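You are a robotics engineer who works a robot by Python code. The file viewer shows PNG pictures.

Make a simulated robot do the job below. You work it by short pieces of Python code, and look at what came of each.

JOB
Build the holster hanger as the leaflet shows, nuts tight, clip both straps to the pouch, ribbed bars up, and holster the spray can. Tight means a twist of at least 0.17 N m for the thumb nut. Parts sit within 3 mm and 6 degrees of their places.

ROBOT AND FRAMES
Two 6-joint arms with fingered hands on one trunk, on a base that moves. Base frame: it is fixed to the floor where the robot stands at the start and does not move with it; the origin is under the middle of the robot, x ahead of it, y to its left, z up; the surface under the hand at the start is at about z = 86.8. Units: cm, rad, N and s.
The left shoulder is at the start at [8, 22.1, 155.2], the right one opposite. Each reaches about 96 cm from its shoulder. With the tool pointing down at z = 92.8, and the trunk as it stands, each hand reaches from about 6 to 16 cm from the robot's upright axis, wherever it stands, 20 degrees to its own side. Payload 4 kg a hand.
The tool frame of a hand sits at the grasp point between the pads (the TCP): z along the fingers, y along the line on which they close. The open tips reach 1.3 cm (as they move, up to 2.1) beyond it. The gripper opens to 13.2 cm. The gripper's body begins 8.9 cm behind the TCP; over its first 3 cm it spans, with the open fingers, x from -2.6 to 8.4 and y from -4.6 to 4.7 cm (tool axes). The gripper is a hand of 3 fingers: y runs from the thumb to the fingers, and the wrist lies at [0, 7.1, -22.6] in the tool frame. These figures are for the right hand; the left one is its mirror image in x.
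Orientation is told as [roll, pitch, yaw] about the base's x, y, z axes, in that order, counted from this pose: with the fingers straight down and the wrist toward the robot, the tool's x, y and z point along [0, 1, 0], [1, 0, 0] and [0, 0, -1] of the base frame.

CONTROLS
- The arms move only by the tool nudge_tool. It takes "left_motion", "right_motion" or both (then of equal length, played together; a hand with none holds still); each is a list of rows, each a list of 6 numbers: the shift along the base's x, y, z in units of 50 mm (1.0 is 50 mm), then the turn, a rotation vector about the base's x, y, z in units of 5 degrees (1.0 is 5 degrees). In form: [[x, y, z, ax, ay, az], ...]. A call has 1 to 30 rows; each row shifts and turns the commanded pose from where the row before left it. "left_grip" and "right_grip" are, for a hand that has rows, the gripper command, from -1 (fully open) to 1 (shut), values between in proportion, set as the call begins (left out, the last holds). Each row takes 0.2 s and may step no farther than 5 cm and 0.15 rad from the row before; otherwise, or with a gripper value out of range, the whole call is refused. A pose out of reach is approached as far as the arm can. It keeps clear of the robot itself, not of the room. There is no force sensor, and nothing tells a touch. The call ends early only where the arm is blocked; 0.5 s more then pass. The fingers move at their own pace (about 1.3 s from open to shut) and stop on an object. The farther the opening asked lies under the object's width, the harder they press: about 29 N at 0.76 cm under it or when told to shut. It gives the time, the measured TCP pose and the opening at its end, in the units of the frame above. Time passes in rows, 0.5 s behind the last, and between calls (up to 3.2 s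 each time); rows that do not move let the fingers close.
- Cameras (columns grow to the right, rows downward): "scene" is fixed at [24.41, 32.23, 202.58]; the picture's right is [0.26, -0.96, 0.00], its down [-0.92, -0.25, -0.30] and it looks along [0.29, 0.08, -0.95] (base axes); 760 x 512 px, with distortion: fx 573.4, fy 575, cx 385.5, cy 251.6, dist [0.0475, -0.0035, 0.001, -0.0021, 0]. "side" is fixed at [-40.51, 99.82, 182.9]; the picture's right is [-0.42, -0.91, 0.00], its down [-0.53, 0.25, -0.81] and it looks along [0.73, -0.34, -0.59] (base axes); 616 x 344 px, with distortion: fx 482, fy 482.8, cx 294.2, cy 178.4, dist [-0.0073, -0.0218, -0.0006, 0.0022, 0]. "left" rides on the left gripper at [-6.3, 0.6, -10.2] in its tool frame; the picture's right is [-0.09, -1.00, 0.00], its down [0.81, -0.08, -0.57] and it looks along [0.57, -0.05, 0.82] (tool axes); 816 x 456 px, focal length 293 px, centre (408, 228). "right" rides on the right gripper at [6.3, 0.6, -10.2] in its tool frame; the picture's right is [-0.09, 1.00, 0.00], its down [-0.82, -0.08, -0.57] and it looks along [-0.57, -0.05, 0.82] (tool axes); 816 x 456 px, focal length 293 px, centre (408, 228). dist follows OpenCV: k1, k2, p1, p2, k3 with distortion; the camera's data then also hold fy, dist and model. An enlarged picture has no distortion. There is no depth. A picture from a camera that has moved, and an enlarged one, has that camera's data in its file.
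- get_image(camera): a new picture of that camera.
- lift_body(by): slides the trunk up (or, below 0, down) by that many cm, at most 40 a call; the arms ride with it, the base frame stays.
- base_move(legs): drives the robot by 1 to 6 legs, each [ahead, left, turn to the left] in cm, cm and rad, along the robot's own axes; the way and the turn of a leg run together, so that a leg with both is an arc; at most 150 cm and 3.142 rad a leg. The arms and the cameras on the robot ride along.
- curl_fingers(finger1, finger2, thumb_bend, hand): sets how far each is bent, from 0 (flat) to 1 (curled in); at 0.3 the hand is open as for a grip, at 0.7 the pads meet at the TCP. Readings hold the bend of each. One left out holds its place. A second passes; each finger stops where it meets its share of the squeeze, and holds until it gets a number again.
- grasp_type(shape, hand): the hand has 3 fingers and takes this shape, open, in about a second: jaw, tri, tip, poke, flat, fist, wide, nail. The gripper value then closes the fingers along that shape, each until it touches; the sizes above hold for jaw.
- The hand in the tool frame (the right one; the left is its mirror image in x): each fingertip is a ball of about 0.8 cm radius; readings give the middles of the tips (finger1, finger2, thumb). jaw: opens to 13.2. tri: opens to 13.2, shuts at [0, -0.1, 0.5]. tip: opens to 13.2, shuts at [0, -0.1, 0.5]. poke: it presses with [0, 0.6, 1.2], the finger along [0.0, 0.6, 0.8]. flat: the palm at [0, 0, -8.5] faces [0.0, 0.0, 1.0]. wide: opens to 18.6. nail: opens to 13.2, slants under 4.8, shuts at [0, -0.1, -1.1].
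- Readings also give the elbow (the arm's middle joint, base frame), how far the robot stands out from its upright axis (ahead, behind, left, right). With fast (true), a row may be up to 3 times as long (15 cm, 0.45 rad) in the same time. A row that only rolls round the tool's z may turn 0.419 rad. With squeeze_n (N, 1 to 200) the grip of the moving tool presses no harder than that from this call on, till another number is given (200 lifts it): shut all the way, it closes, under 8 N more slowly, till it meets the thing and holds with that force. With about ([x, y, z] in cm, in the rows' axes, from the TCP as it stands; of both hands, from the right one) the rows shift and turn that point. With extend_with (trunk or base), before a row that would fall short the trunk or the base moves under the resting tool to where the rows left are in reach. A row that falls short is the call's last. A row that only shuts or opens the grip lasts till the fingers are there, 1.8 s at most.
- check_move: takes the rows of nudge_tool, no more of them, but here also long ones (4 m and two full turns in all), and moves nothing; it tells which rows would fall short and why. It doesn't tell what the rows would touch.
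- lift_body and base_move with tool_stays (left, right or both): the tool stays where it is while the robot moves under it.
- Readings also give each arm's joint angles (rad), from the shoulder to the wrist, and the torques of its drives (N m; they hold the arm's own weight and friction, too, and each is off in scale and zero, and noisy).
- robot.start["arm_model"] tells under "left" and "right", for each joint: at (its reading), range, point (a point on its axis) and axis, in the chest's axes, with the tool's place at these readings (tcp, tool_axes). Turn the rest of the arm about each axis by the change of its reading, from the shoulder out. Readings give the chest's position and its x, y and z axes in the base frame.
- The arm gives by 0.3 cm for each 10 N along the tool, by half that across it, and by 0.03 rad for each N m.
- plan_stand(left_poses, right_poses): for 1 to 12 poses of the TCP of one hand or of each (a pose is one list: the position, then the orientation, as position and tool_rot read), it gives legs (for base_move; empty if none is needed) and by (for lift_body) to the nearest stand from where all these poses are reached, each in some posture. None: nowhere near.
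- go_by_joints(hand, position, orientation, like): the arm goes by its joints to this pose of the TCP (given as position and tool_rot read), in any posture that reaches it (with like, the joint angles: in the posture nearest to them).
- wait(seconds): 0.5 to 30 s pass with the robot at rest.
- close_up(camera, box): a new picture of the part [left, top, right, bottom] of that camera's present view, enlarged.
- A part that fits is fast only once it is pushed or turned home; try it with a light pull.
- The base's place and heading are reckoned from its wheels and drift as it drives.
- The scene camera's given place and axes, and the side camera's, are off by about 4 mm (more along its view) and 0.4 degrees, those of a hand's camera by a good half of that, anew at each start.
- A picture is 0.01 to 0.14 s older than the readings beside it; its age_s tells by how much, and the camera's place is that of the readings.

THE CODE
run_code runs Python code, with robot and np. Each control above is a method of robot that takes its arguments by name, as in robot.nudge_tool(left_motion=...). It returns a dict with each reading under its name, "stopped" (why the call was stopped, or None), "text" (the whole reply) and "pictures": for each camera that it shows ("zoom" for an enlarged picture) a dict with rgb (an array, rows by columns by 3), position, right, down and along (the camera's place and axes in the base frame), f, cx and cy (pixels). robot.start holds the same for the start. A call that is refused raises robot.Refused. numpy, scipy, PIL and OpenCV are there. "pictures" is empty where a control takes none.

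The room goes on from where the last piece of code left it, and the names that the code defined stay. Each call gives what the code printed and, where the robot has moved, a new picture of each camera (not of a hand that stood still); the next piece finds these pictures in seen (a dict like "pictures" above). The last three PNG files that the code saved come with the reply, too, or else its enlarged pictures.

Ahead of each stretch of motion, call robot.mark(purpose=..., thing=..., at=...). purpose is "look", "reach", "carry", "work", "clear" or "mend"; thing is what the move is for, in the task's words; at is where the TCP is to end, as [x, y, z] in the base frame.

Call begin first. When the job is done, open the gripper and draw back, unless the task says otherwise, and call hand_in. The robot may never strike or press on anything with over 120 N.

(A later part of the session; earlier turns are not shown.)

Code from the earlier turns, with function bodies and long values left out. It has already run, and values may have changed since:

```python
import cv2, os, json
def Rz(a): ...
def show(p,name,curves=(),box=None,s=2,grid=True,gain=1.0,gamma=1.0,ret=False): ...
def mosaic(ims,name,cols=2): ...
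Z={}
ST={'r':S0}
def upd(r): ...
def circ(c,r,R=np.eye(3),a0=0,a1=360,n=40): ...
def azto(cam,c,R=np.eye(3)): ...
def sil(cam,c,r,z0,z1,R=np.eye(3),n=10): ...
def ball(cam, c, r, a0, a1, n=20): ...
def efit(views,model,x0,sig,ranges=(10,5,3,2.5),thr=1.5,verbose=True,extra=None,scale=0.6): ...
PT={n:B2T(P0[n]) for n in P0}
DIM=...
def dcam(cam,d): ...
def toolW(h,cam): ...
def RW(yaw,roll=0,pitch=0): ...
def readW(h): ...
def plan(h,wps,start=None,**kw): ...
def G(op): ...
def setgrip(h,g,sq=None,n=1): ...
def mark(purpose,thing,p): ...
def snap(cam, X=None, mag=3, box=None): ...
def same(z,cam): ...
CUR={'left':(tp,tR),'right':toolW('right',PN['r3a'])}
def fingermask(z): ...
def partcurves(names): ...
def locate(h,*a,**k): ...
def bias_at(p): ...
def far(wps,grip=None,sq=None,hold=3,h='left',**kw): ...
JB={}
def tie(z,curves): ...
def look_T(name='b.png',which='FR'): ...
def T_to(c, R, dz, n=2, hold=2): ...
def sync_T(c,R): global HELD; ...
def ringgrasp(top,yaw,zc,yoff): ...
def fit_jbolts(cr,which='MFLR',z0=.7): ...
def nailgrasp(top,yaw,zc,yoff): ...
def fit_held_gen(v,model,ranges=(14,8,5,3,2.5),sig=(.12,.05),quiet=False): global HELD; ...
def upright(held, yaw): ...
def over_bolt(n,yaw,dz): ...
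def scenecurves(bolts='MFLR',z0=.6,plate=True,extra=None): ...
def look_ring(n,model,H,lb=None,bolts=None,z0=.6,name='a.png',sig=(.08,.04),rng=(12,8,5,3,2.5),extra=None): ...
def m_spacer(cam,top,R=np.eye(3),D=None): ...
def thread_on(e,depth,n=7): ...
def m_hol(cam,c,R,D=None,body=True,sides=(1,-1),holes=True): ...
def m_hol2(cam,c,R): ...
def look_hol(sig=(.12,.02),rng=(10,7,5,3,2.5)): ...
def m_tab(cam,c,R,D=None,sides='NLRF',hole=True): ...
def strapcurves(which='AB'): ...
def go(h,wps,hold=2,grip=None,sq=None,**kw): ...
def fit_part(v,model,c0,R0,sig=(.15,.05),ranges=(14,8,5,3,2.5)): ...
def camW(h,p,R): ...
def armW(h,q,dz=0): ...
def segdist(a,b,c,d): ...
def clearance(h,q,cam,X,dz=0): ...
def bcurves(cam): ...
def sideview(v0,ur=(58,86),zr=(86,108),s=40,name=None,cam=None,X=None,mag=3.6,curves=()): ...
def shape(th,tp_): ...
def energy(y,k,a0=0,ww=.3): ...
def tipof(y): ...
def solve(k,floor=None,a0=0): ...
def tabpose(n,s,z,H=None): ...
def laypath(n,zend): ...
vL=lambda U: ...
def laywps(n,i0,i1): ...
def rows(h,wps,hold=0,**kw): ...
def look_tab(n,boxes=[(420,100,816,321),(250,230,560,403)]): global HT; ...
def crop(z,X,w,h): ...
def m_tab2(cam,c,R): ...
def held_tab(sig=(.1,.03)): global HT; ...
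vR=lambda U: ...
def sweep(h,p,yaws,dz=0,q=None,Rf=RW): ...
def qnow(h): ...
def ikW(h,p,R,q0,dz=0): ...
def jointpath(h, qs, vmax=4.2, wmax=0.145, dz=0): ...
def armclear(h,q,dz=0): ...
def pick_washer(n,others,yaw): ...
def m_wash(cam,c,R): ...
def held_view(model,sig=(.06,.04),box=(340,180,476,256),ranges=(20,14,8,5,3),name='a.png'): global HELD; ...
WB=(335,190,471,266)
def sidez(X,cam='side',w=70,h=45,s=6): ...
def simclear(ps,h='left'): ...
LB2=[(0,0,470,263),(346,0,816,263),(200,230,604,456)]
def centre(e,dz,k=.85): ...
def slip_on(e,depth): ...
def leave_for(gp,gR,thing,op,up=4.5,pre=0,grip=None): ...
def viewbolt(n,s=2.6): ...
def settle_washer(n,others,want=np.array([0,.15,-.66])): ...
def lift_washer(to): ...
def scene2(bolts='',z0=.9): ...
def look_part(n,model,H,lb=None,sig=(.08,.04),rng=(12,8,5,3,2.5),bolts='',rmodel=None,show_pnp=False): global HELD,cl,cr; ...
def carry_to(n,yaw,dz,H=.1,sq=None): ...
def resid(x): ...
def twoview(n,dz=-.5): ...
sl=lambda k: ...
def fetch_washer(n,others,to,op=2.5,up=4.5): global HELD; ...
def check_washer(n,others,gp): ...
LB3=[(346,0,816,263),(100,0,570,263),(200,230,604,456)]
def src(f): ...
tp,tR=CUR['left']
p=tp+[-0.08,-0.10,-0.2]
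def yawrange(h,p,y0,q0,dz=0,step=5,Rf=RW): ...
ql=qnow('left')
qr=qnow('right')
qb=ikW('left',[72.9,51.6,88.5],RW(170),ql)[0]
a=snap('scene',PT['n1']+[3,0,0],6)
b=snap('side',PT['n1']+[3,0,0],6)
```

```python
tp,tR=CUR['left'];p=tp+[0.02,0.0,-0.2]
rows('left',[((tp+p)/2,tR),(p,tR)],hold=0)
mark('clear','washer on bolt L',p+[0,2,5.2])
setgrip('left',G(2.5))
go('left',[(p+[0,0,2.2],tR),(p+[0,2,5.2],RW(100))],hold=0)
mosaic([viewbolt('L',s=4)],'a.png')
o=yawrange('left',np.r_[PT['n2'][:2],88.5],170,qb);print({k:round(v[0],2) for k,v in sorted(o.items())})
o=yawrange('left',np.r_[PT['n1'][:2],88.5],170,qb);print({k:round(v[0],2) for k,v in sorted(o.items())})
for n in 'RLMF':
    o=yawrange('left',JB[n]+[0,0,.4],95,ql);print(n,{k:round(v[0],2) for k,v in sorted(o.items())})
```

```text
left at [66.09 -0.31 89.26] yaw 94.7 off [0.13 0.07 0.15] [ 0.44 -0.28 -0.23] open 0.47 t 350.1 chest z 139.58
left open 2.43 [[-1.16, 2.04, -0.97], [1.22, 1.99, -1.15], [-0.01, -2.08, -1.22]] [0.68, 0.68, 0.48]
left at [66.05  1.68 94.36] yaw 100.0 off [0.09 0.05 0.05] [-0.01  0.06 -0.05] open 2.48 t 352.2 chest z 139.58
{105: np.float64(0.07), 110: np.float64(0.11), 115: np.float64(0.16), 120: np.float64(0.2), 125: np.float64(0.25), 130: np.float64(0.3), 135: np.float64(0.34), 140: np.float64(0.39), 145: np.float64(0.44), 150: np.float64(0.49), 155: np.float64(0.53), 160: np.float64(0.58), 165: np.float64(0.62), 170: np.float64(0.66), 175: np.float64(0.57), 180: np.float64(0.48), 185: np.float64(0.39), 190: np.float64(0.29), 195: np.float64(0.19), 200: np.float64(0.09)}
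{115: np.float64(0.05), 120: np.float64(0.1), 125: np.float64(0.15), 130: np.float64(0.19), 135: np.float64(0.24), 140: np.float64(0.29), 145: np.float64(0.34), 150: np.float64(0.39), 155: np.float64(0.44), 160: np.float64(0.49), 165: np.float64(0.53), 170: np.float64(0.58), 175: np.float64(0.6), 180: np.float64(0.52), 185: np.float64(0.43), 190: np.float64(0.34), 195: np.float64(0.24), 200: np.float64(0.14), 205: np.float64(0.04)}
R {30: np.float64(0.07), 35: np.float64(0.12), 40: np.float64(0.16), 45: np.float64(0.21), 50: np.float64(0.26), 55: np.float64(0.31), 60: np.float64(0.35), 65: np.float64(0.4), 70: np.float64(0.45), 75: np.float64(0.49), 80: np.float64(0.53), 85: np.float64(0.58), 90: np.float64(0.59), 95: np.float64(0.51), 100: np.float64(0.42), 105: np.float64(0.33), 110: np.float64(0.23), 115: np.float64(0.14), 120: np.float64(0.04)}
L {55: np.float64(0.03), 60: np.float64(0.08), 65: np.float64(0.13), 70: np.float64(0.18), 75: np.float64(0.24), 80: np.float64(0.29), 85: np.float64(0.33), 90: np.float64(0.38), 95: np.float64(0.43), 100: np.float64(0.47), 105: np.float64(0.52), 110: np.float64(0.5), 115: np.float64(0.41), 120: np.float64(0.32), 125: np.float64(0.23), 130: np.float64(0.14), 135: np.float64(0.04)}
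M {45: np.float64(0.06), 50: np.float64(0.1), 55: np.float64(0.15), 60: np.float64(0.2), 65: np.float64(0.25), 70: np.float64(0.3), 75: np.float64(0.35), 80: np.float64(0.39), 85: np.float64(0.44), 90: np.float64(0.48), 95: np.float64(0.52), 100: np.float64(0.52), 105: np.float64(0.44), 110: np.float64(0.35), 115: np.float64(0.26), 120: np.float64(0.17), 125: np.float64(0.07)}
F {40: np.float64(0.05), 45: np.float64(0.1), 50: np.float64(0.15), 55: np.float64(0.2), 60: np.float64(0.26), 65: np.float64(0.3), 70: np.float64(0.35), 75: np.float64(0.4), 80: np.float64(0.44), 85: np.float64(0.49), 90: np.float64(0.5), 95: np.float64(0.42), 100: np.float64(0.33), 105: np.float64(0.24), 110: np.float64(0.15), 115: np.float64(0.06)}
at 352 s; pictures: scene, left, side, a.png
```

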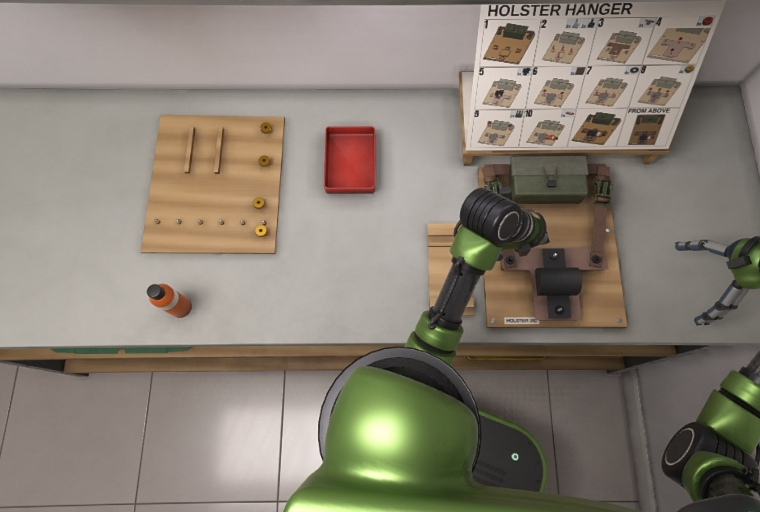

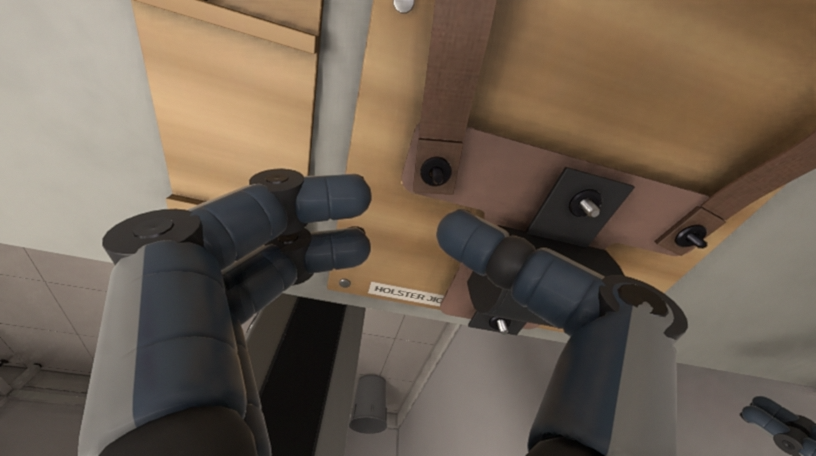

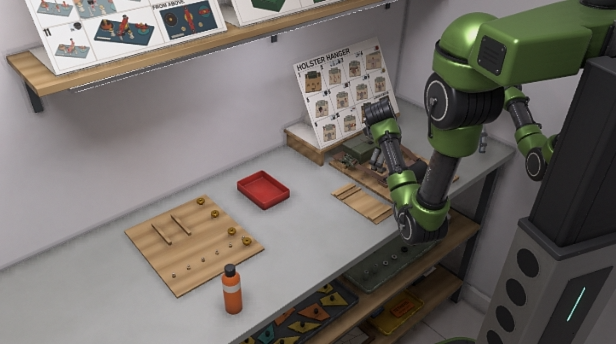

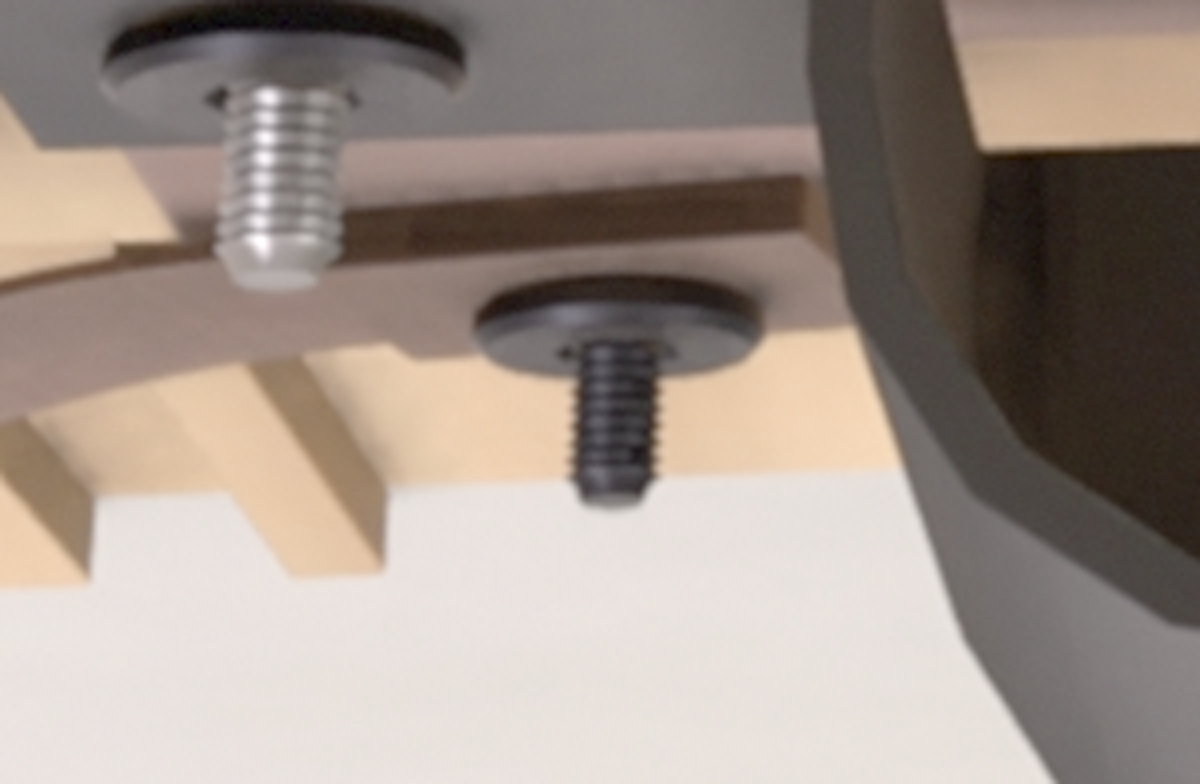

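```python
a=robot.close_up(camera='scene',box=[590,55,716,140])['pictures']['zoom']['rgb']
b=robot.close_up(camera='scene',box=[465,95,592,180])['pictures']['zoom']['rgb']
from PIL import Image
mosaic([cv2.resize(a,None,fx=1.3,fy=1.3,interpolation=cv2.INTER_CUBIC),cv2.resize(b,None,fx=1.3,fy=1.3,interpolation=cv2.INTER_CUBIC)],'a.png')
print([k for k in Z.keys()])
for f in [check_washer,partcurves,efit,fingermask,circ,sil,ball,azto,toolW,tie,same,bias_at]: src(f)
print(LB2,LB3,WB,DIM)
```

```text
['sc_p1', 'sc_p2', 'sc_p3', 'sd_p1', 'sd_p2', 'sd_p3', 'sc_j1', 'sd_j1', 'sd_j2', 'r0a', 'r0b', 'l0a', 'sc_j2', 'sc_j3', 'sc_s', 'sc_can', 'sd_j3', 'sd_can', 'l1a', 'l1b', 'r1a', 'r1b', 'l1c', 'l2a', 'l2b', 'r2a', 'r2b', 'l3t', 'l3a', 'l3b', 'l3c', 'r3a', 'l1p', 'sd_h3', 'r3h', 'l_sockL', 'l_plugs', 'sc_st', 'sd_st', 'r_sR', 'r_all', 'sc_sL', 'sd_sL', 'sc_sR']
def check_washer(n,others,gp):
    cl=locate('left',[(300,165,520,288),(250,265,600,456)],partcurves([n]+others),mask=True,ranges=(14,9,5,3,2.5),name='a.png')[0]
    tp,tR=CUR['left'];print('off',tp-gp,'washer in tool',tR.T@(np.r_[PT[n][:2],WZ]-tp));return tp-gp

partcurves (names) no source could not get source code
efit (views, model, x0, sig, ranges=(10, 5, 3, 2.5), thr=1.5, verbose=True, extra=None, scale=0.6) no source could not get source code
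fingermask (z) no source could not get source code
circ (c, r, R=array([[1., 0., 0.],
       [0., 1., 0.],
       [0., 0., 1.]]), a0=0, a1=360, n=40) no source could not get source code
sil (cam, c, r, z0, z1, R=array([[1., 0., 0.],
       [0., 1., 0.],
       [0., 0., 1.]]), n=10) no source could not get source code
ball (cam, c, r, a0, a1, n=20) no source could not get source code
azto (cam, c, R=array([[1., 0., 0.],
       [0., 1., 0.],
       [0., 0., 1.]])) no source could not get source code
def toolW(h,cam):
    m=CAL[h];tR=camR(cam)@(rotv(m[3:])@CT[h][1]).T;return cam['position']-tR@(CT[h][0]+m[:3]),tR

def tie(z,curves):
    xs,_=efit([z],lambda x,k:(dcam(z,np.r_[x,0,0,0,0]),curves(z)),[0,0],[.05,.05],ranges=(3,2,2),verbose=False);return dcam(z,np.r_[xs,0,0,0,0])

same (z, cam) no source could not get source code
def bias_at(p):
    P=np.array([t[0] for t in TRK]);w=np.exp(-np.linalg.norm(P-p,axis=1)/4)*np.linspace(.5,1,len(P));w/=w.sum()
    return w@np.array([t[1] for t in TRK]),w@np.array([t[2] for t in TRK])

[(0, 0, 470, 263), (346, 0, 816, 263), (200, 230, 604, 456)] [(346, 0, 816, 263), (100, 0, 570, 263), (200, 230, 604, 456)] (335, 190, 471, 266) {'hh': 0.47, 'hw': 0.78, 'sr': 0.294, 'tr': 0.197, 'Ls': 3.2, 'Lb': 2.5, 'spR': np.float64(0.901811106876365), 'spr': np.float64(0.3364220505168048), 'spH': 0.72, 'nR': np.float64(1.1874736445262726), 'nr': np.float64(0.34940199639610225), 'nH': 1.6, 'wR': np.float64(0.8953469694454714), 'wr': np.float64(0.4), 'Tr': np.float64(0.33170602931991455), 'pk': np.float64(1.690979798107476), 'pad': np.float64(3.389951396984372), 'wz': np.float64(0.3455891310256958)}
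at 352 s; pictures: a.png
```

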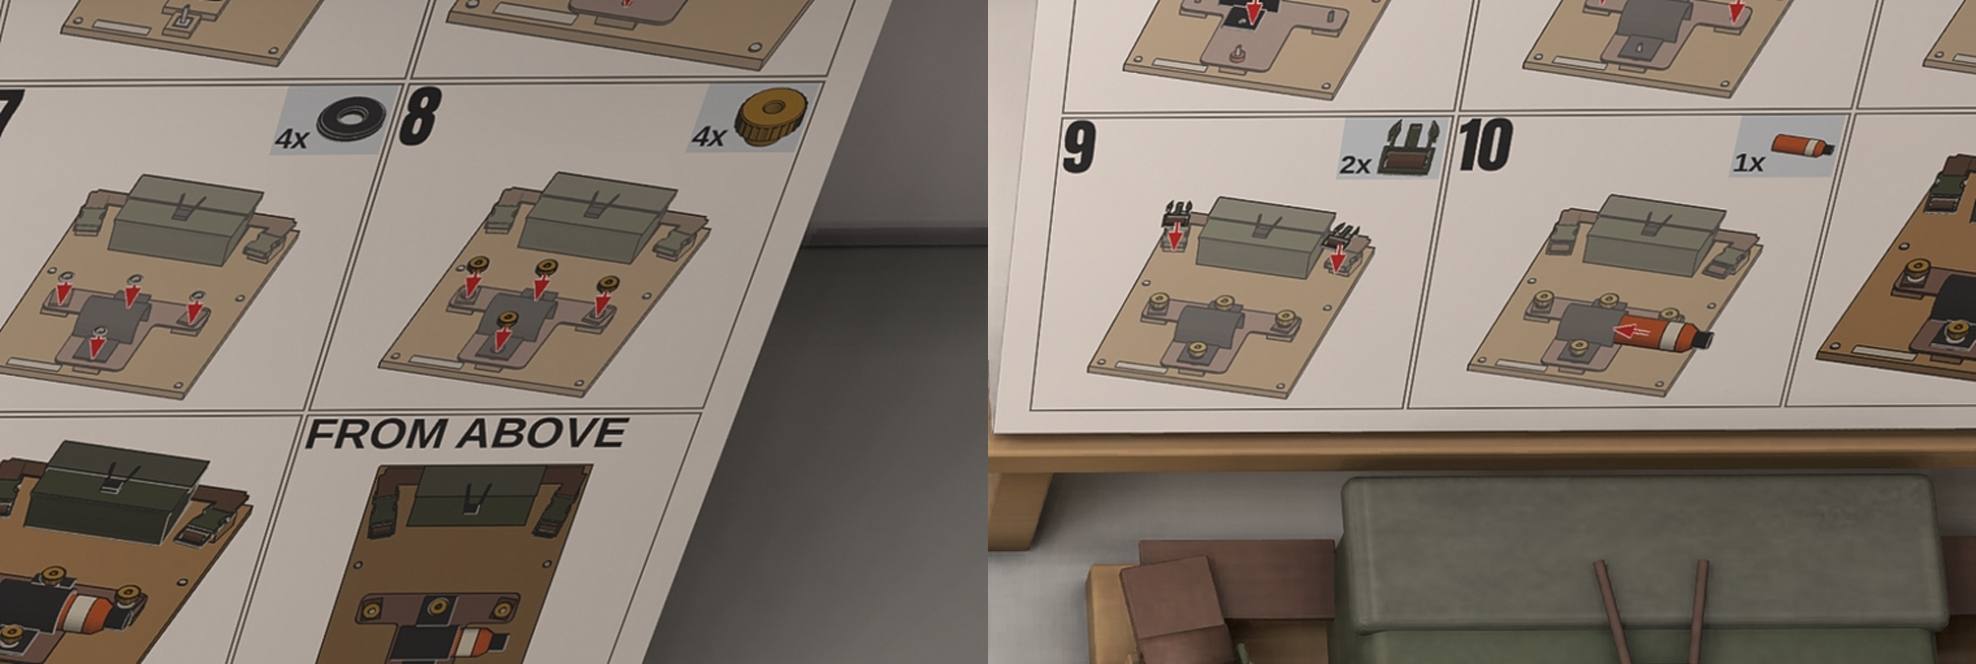

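```python
NYOFF=0.17
gp,gR=ringgrasp(PT['n2'],148,PT['n2'][2]-.33,NYOFF)
mark('reach','thumb nut',gp)
upd(robot.grasp_type(shape='jaw',hand='left'))
tp,tR=CUR['left']
wps=[(np.array([71.5,28,96.]),RW(124)),(gp+[-.5,-4,5.5],Rz(-.06)@gR),(gp+[0,0,2.2],gR)]
ps,_=plan('left',wps);m_=simclear(ps);assert m_[0]>.03 and m_[1]>2
far(wps,grip=G(3.6),sq=8)
print(ST['r']['left_fingertips'])
z=snap('left',box=[300,165,520,288]);mosaic([show(z,None,[],s=1.6,grid=False,gamma=.8)],'a.png')
```

```text
min margin 0.18, can clearance 14.4, elbow z 102.1
left at [79.21 52.53 90.83] yaw 148.0 off [-0.14  0.02  0.06] [ 0.08  0.04 -0.07] open 3.68 t 357.9 chest z 139.45
[[-1.28, 2.57, 0.51], [1.24, 2.54, 0.45], [0.03, -2.74, 0.45]]
at 358 s; pictures: scene, left, side, a.png
```

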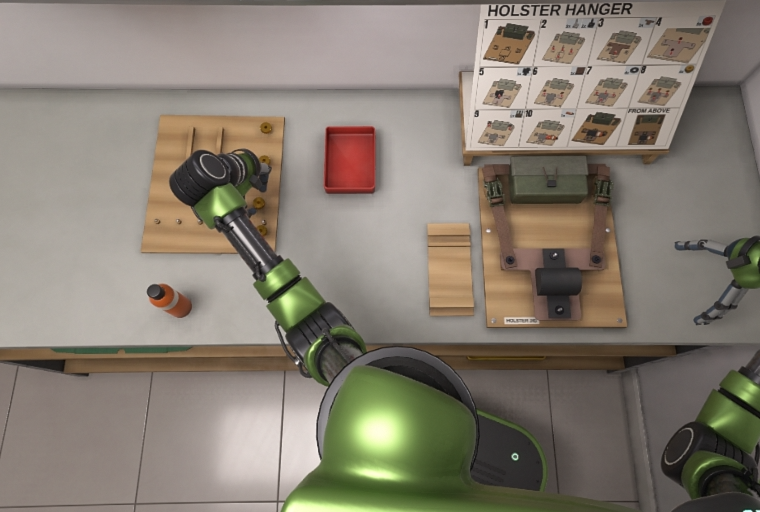

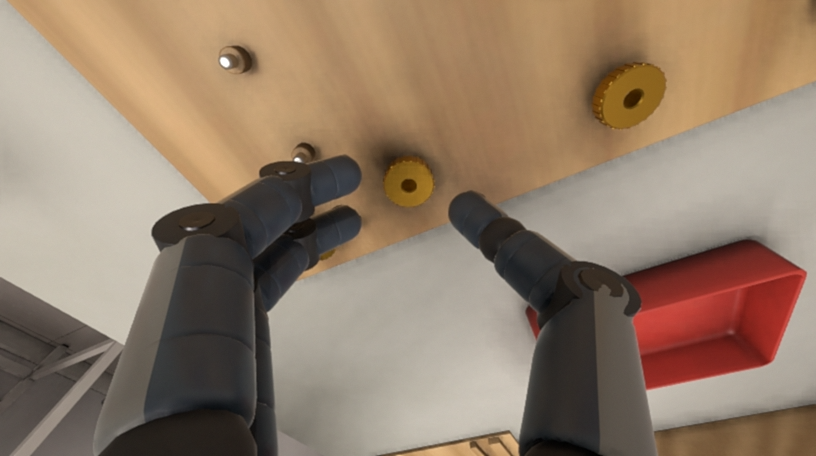

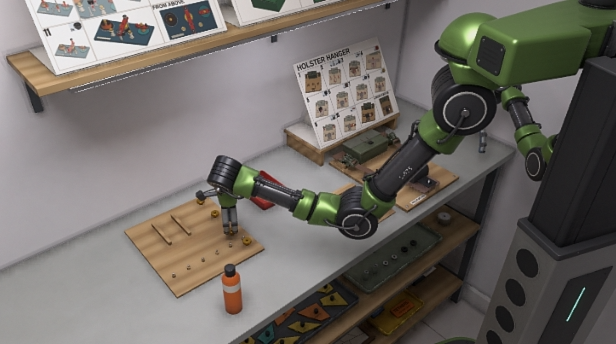

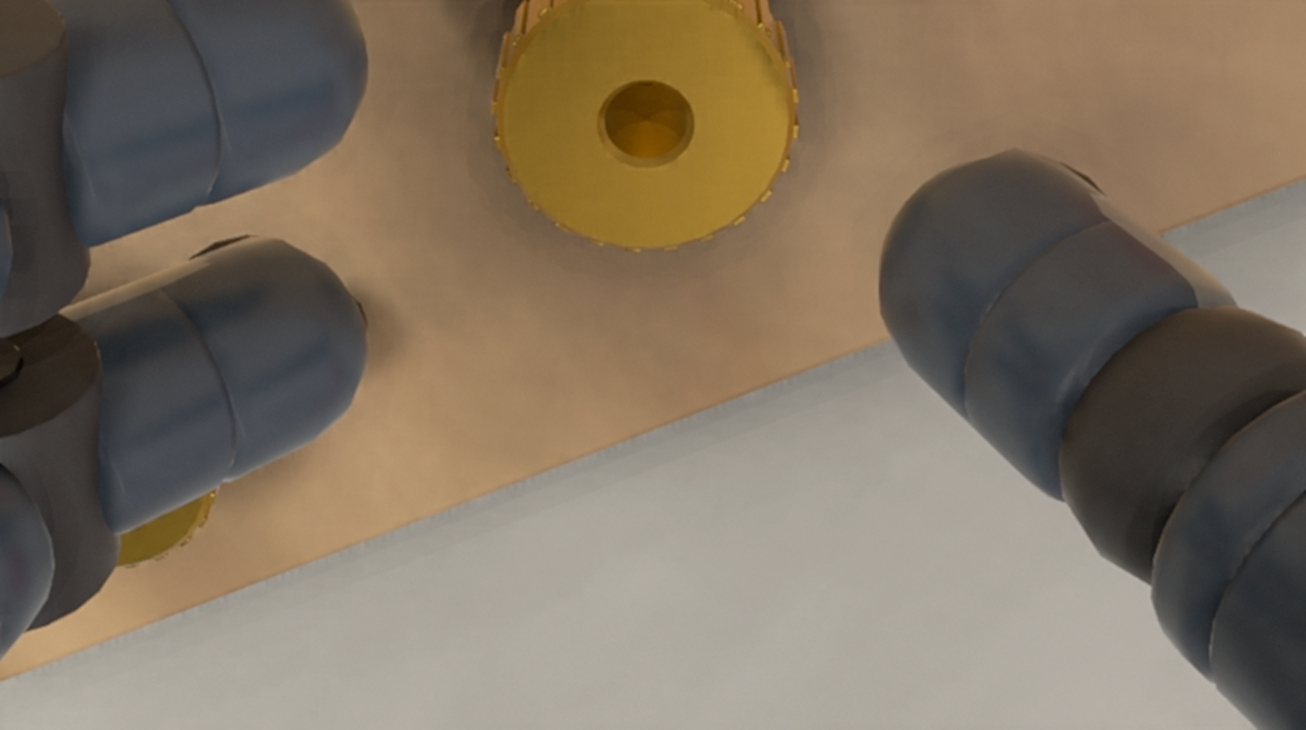

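```python
cl=locate('left',[(300,130,520,253),(520,20,740,143),(150,20,400,160)],partcurves(['n2','n3','w5','w6']),mask=True,ranges=(14,9,5,3,2.5),name='a.png')[0]
tp,tR=CUR['left'];print('off',tp-gp,'nut top in tool',tR.T@(PT['n2']-tp))
z=snap('left',box=[560,45,700,145]);mosaic([show(z,None,[],s=1.6,grid=False,gamma=.6)],'b.png')
```

```text
Traceback (most recent call last):
  File "code189", line 1, in <module>
    cl=locate('left',[(300,130,520,253),(520,20,740,143),(150,20,400,160)],partcurves(['n2','n3','w5','w6']),mask=True,ranges=(14,9,5,3,2.5),name='a.png')[0]
       ~~~~~~^^^^^^^^^^^^^^^^^^^^^^^^^^^^^^^^^^^^^^^^^^^^^^^^^^^^^^^^^^^^^^^^^^^^^^^^^^^^^^^^^^^^^^^^^^^^^^^^^^^^^^^^^^^^^^^^^^^^^^^^^^^^^^^^^^^^^^^^^^^^^
  File "code45", line 10, in locate
    c=_locate(h,*a,**k)
TypeError: 'NoneType' object is not iterable
at 358 s; pictures: 929_zoom.png, 930_zoom.png, 931_zoom.png
```

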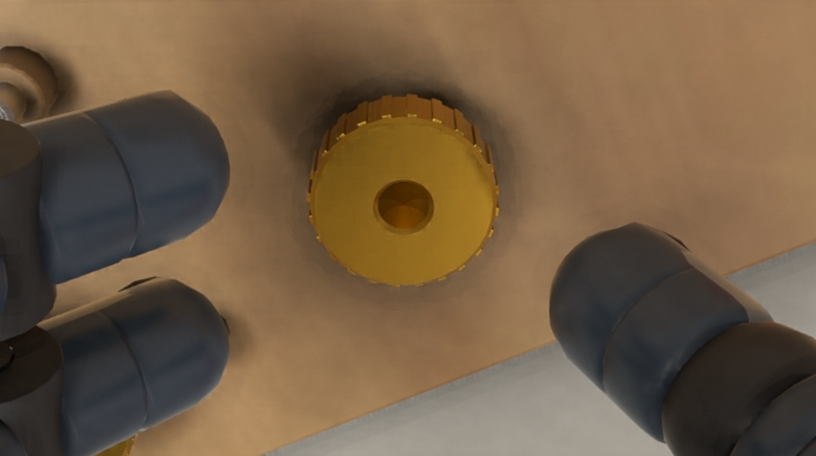

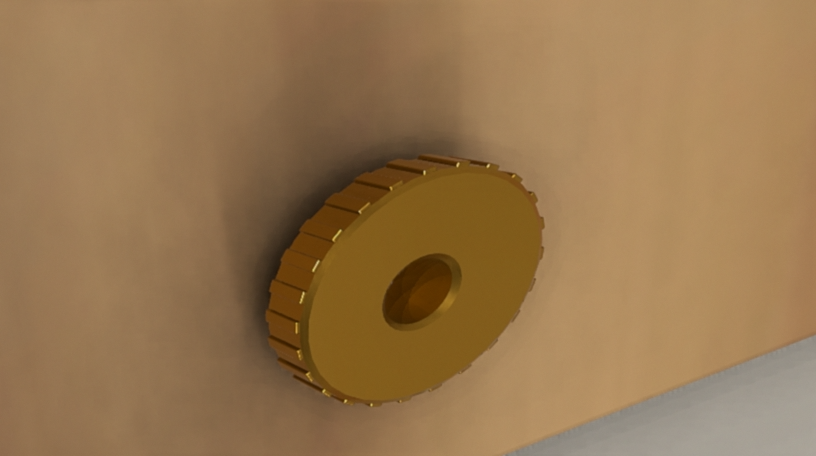

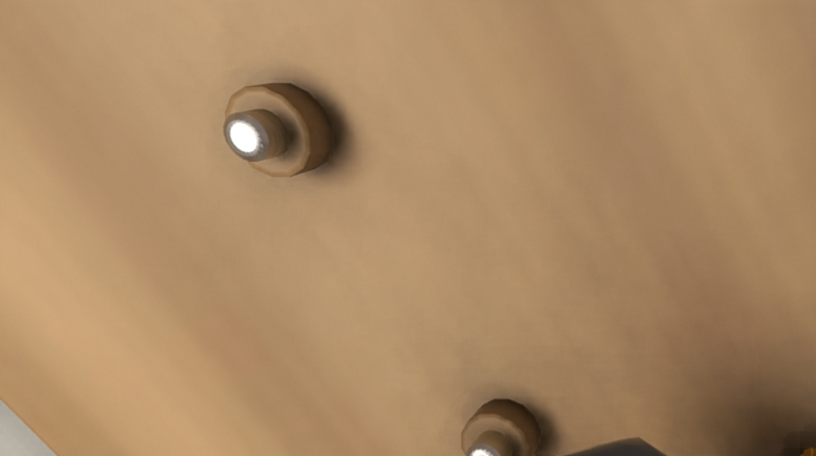

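```python
NK=.72
def m_nut(cam,top,R=np.eye(3)):
    a=azto(cam,top,R)
    return [circ(top-R@[0,0,.05],1.18,R,a0=a+85,a1=a+275,n=40),circ(top-R@[0,0,NK],1.18,R,a0=a-70,a1=a+70,n=30),circ(top,.36,R,n=30)]
def nutcurves(names,pegs=()):
    def f(cam):
        out=[]
        for n in names: out+=m_nut(cam,PT[n])
        for n in pegs: out+=[circ(PT[n],.15,n=16)]
        return out
    return f
try: print(partcurves(['n2']))
except Exception as e: print(e)
cl=locate('left',[(300,130,520,253),(520,20,740,143),(150,20,400,160)],nutcurves(['n2','n3'],['w5','w6']),mask=True,ranges=(14,9,5,3,2.5),name='a.png')[0]
tp,tR=CUR['left'];print('off',tp-gp,'nut top in tool',tR.T@(PT['n2']-tp))
```

```text
<function partcurves.<locals>.f at 0x7f61a5fb8a40>
fit ['41/232 med 1.28', '42/232 med 1.01', '4/232 med 0.56']
left pnp d [-0.07  0.14 -0.21] [ 0.02 -0.05  0.07] sd [0.02 0.02 0.01] tool [79.105 52.578 90.83 ] yaw 148.00 tilt [ 0.14 -0.09] vs CUR [-0.1   0.05  0.  ]
   actual-cmd [-0.29  0.58  0.02] [-0.06 -0.12 -0.2 ]
off [-0.263  0.224  2.373] nut top in tool [ 0.05  -0.165  2.514]
at 358 s; pictures: a.png
```

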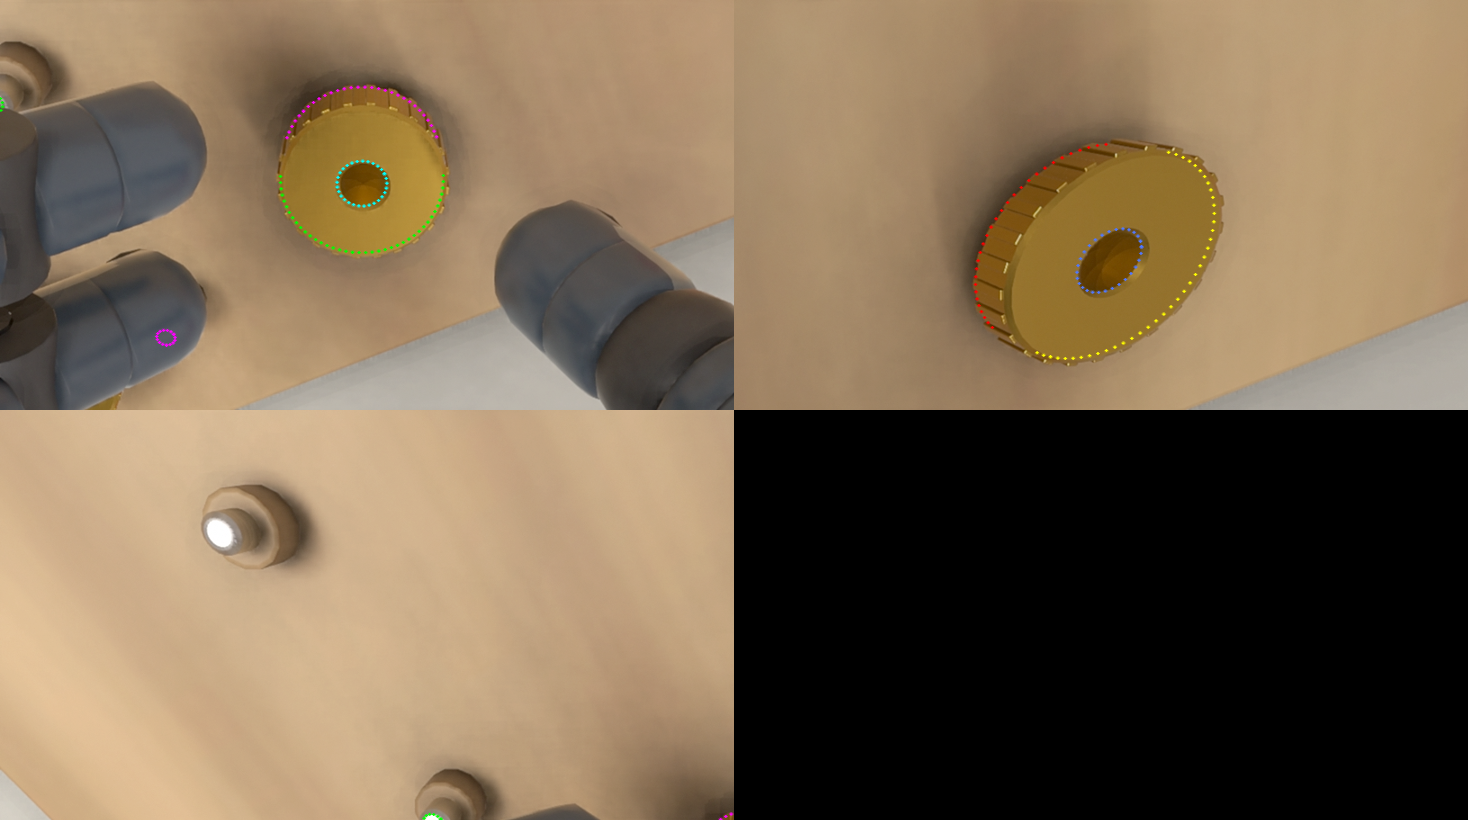

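```python
vs=[same(snap('left',PT['n2'],6),cl),same(snap('left',PT['n3'],6),cl),same(snap('left',PT['w4'],6),cl)]
def mm(x,k):
    cam=dcam(vs[k],x[:6]);out=[]
    if k<2:
        top=PT['n%d'%(k+2)]+[0,0,x[6]];a=azto(cam,top)
        out=[circ(top-[0,0,.05],1.2+x[7],a0=a+85,a1=a+275,n=60),circ(top-[0,0,.72+x[8]],1.2+x[7],a0=a-70,a1=a+70,n=40),circ(top,.38+x[9],a0=a-80,a1=a+80,n=20),circ(top-[0,0,.05],.33+x[10],a0=a+110,a1=a+250,n=20)]
    else: out=[circ(PT['w4'],.15,n=16)]
    return cam,out
x,s=efit(vs,mm,np.zeros(11),[.15,.15,.15,.004,.004,.004,.1,.03,.1,.05,.05],ranges=(10,7,5,3,2.5));print(x.round(3),s.round(3))
mosaic([show(mm(x,k)[0],None,mm(x,k)[1],s=1.6,box=crop(vs[k],PT[n],200,190),grid=False,gamma=.7) for k,n in enumerate(['n2','n3','w4'])],'a.png')
p,R=toolW('left',mm(x,0)[0]);print(p,R.T@(PT['n2']+[0,0,x[6]]-p))
```

```text
fit ['113/140 med 0.22', '114/140 med 0.27', '16/16 med 0.46']
[ 0.02   0.082 -0.051 -0.005  0.002 -0.001  0.027  0.012  0.014  0.012  0.006] [0.005 0.021 0.004 0.002 0.    0.    0.014 0.001 0.004 0.001 0.001]
[79.102 52.615 90.81 ] [ 0.068 -0.185  2.467]
at 358 s; pictures: a.png
```

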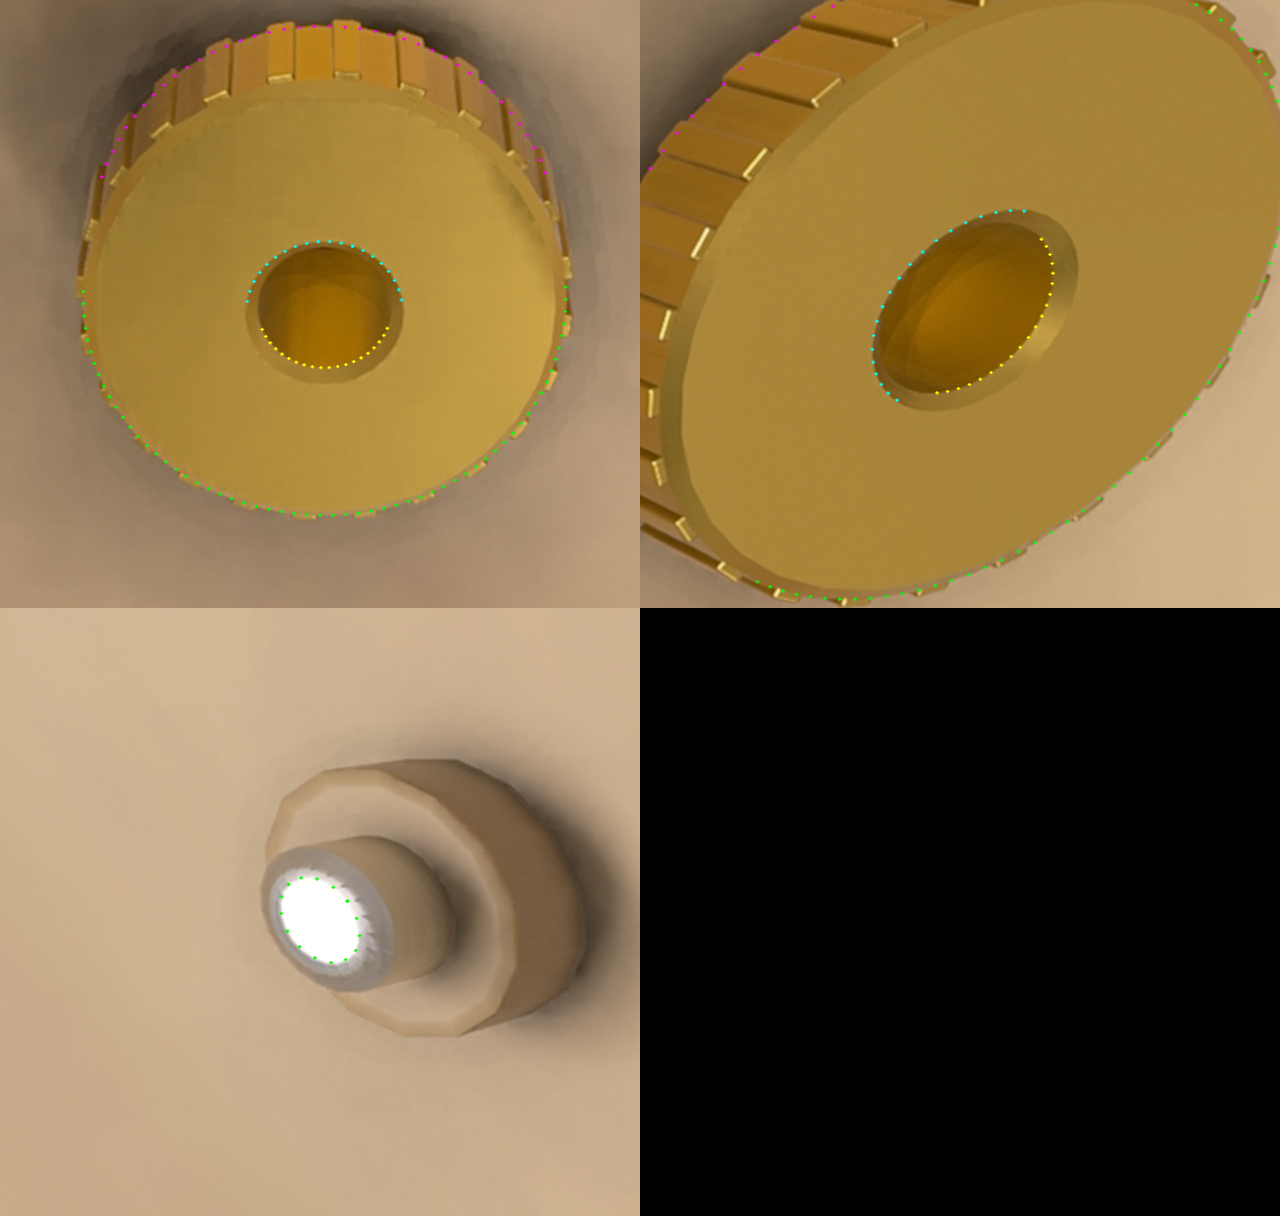

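```python
def m_nut(cam,top,R=np.eye(3)):
    a=azto(cam,top,R)
    return [circ(top-R@[0,0,.05],1.21,R,a0=a+85,a1=a+275,n=60),circ(top-R@[0,0,.735],1.21,R,a0=a-70,a1=a+70,n=40),circ(top,.392,R,a0=a-80,a1=a+80,n=20),circ(top-R@[0,0,.05],.336,R,a0=a+110,a1=a+250,n=20)]
for n in('n1','n2','n3','n4'): PT[n][2]=88.335
CUR['left']=(p,R)
gp,gR=ringgrasp(PT['n2'],148,PT['n2'][2]-.34,.15)
go('left',[(gp+[0,0,1.0],gR),(gp,gR)],hold=1,grip=G(3.0),sq=8)
cl=locate('left',[(335,175,481,257),(560,20,816,170)],nutcurves(['n2','n3']),mask=True,ranges=(14,9,5,3,2.5),name='a.png')[0]
tp,tR=CUR['left'];print('off',tp-gp,'nut top in tool',tR.T@(PT['n2']-tp),ST['r']['left_fingertips'])
```

```text
left at [79.55 52.25 88.45] yaw 148.0 off [ 0.2  -0.11 -0.01] [ 0.37 -0.16  0.02] open 2.99 t 358.8 chest z 139.45
fit ['99/280 med 0.28', '96/280 med 0.29']
left pnp d [-0.1   0.01 -0.3 ] [-0.   -0.07  0.01] sd [0.01 0.01 0.01] tool [79.357 52.208 88.376] yaw 147.99 tilt [0.06 0.26] vs CUR [ 0.01 -0.16 -0.09]
   actual-cmd [-0.28  0.47 -0.09] [-0.06 -0.08 -0.25]
off [ 0.006 -0.157 -0.089] nut top in tool [-0.13   0.238  0.042] [[-1.17, 2.31, 0.6], [1.12, 2.45, 0.64], [0.03, -2.42, 0.43]]
at 359 s; pictures: scene, left, side, a.png
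```

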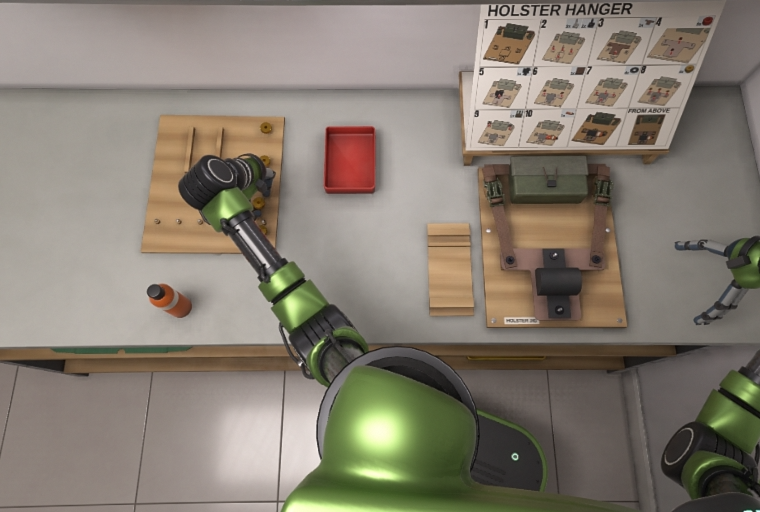

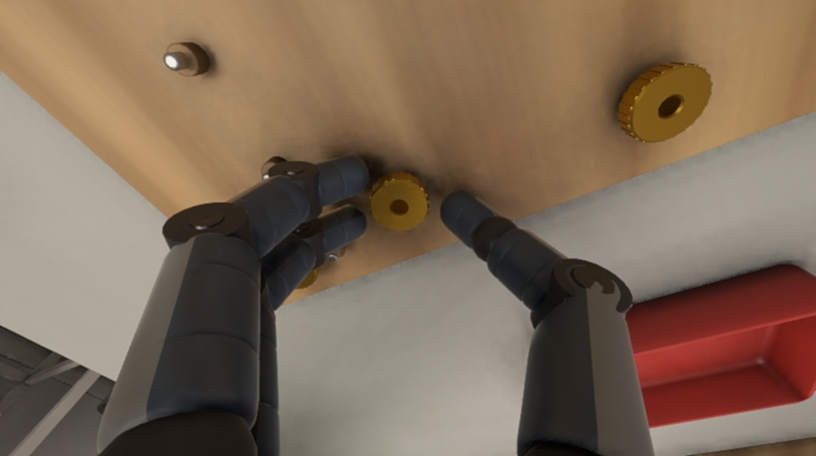

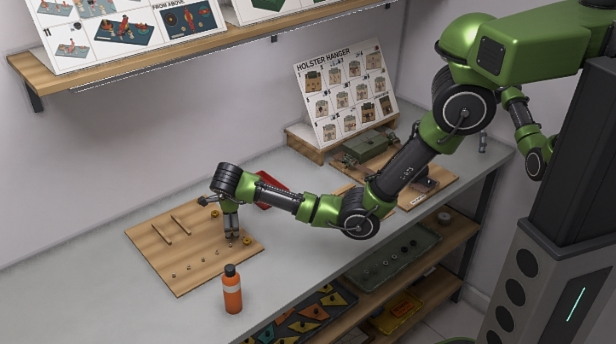

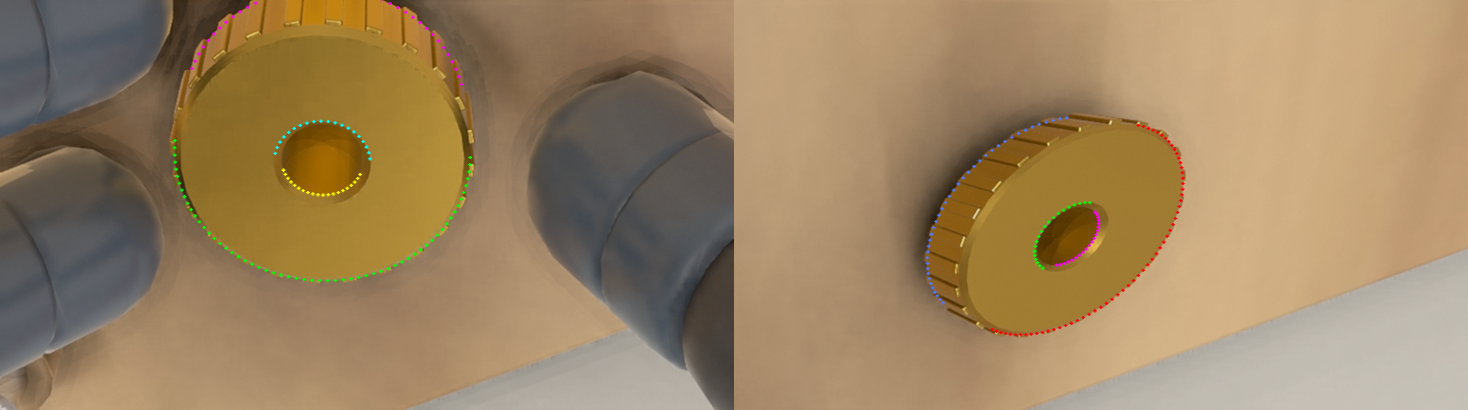

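```python
tp,tR=CUR['left']
setgrip('left',1,10)
HELD=(np.array([0,.15,.04]),tR.T)
mark('carry','thumb nut to bolt R',JB['R']+[0,0,1.5])
rows('left',[(tp+[0,0,.5],tR),(tp+[0,0,1.3],tR),(tp+[0,0,2.4],tR)],hold=0)
mosaic(held_view(m_nut,box=(330,165,486,252)),'a.png');print(ST['r']['left_fingertips'])
```

```text
left open 1.89 [[-1.2, 1.57, 0.51], [1.14, 1.46, 0.58], [-0.02, -1.7, 0.35]] [0.65, 0.66, 0.64]
left at [79.41 52.33 90.95] yaw 148.0 off [0.06 0.13 0.17] [ 0.21 -0.16  0.03] open 1.83 t 361.1 chest z 139.45
fit ['87/140 med 0.46']
part at [79.151 52.243 90.981] rot [ 0.1 -1.5 -0.1] moved [-0.001  0.1    0.029]
in tool [-0.084  0.204  0.011] axis [-0.025 -0.001  1.   ] open 1.83
[[-1.2, 1.57, 0.51], [1.14, 1.46, 0.58], [-0.08, -1.54, 0.29]]
at 361 s; pictures: scene, left, side, a.png
```

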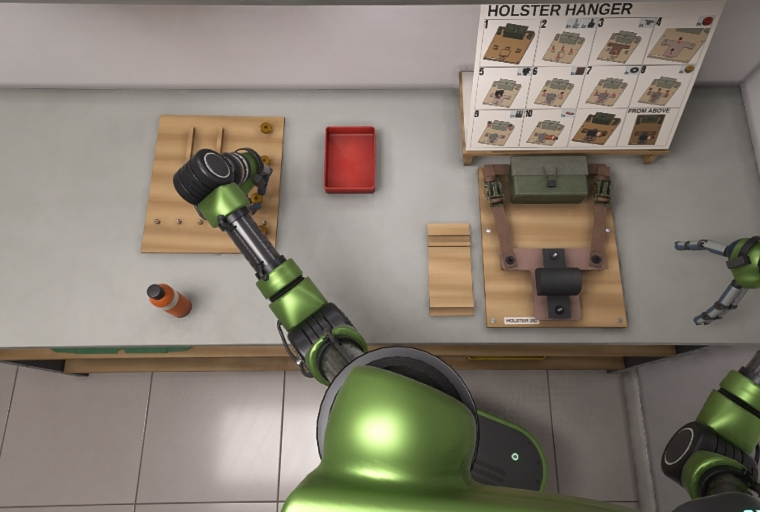

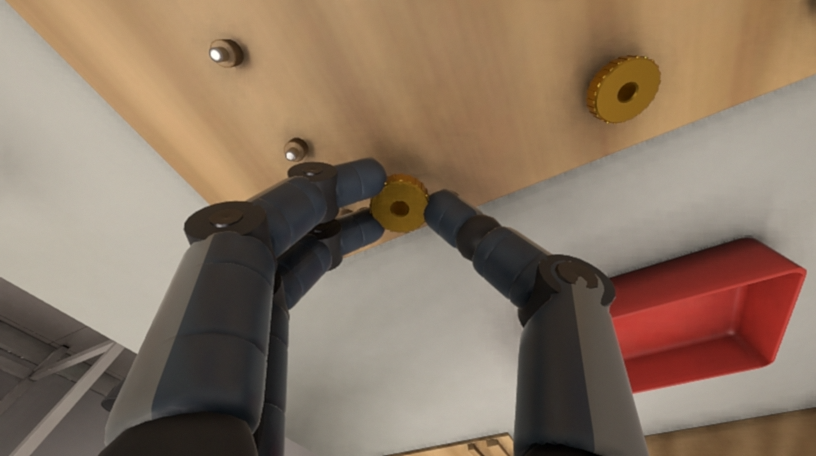

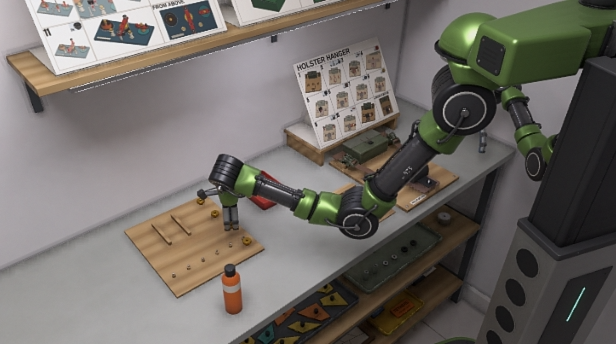

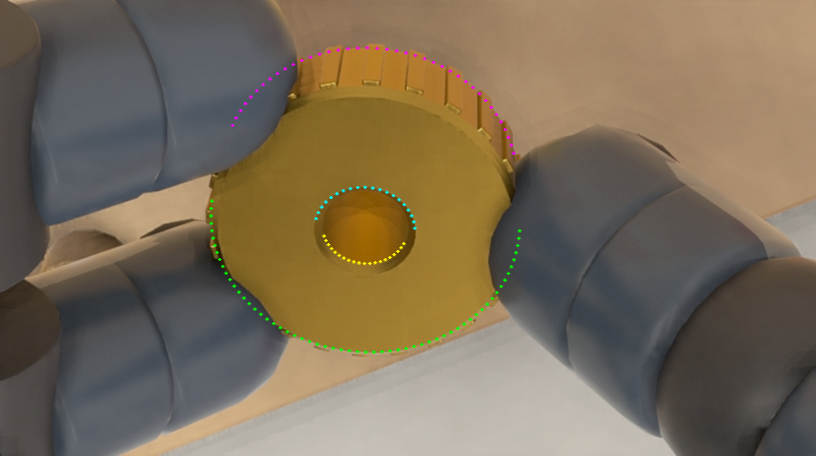

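```python
carry_to('R',108,.55,H=1.5)
e,R=look_part('R',m_nut,1.5,lb=LB3,sig=(.05,.03),bolts='')
```

```text
min margin 0.15, can clearance 14.6, elbow z 102.0
left at [ 66.13 -18.12  92.44] yaw 107.7 off [ 0.55 -0.16  0.24] [-0.17  0.03 -0.11] open 1.83 t 366.6 chest z 139.43
fit ['40/404 med 0.45', '83/404 med 0.51', '44/404 med 0.41']
left pnp d [ 0.3  -0.11 -0.01] [0.38 0.06 0.16] sd [0.01 0.02 0.01] tool [ 66.076 -18.142  92.268] yaw 107.82 tilt [-0.2   0.22] vs CUR [-0.05 -0.02 -0.17]
   actual-cmd [ 0.22  0.28 -0.02] [ 0.08  0.2  -0.28]
fit ['184/404 med 0.54']
right pnp d [-0.01 -0.21  0.  ] [-0.07  0.    0.03] sd [0.03 0.01 0.02] tool [ 60.355 -34.713  92.693] yaw -172.47 tilt [-3.36 23.71] vs CUR [-0.01 -0.18  0.07]
fit ['86/140 med 0.41']
part at [ 66.124 -17.938  92.293] rot [ -0.8  -1.1 -40.2] moved [ 0.03  -0.015  0.035]
>>> bottom - tip [ 0.055 -0.075  0.685] in tool [-0.108  0.181 -0.024] axis [-0.012  0.02   1.   ] open 1.83
at 367 s; pictures: scene, left, side, b.png, a.png
```

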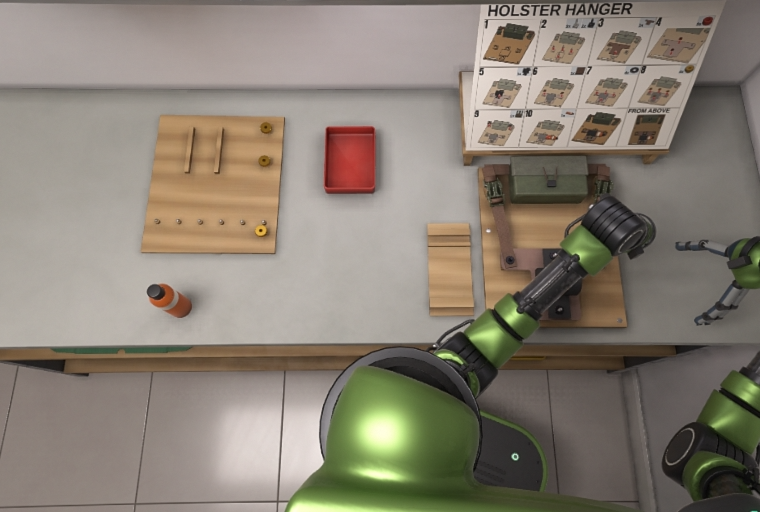

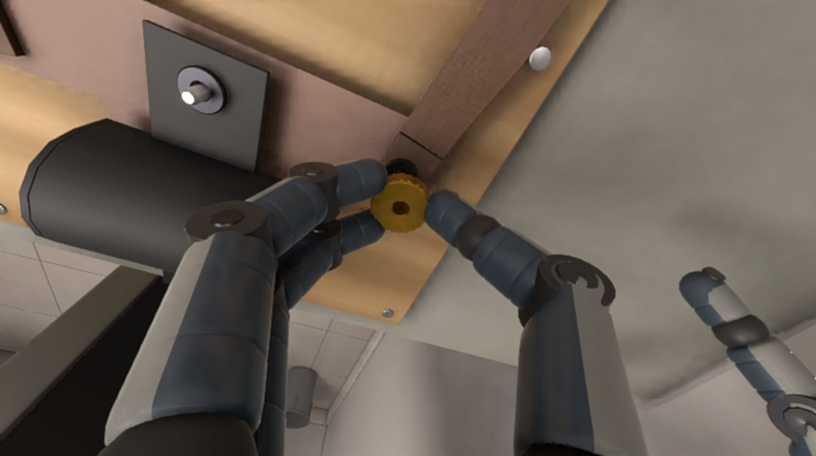

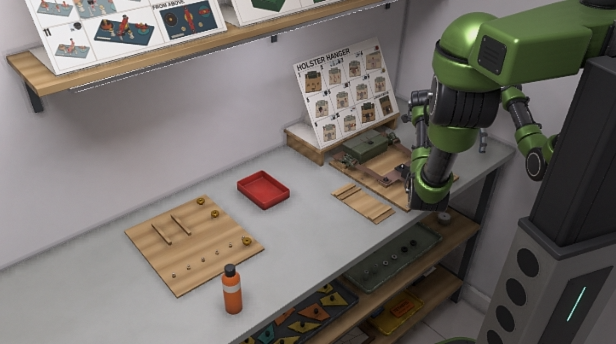

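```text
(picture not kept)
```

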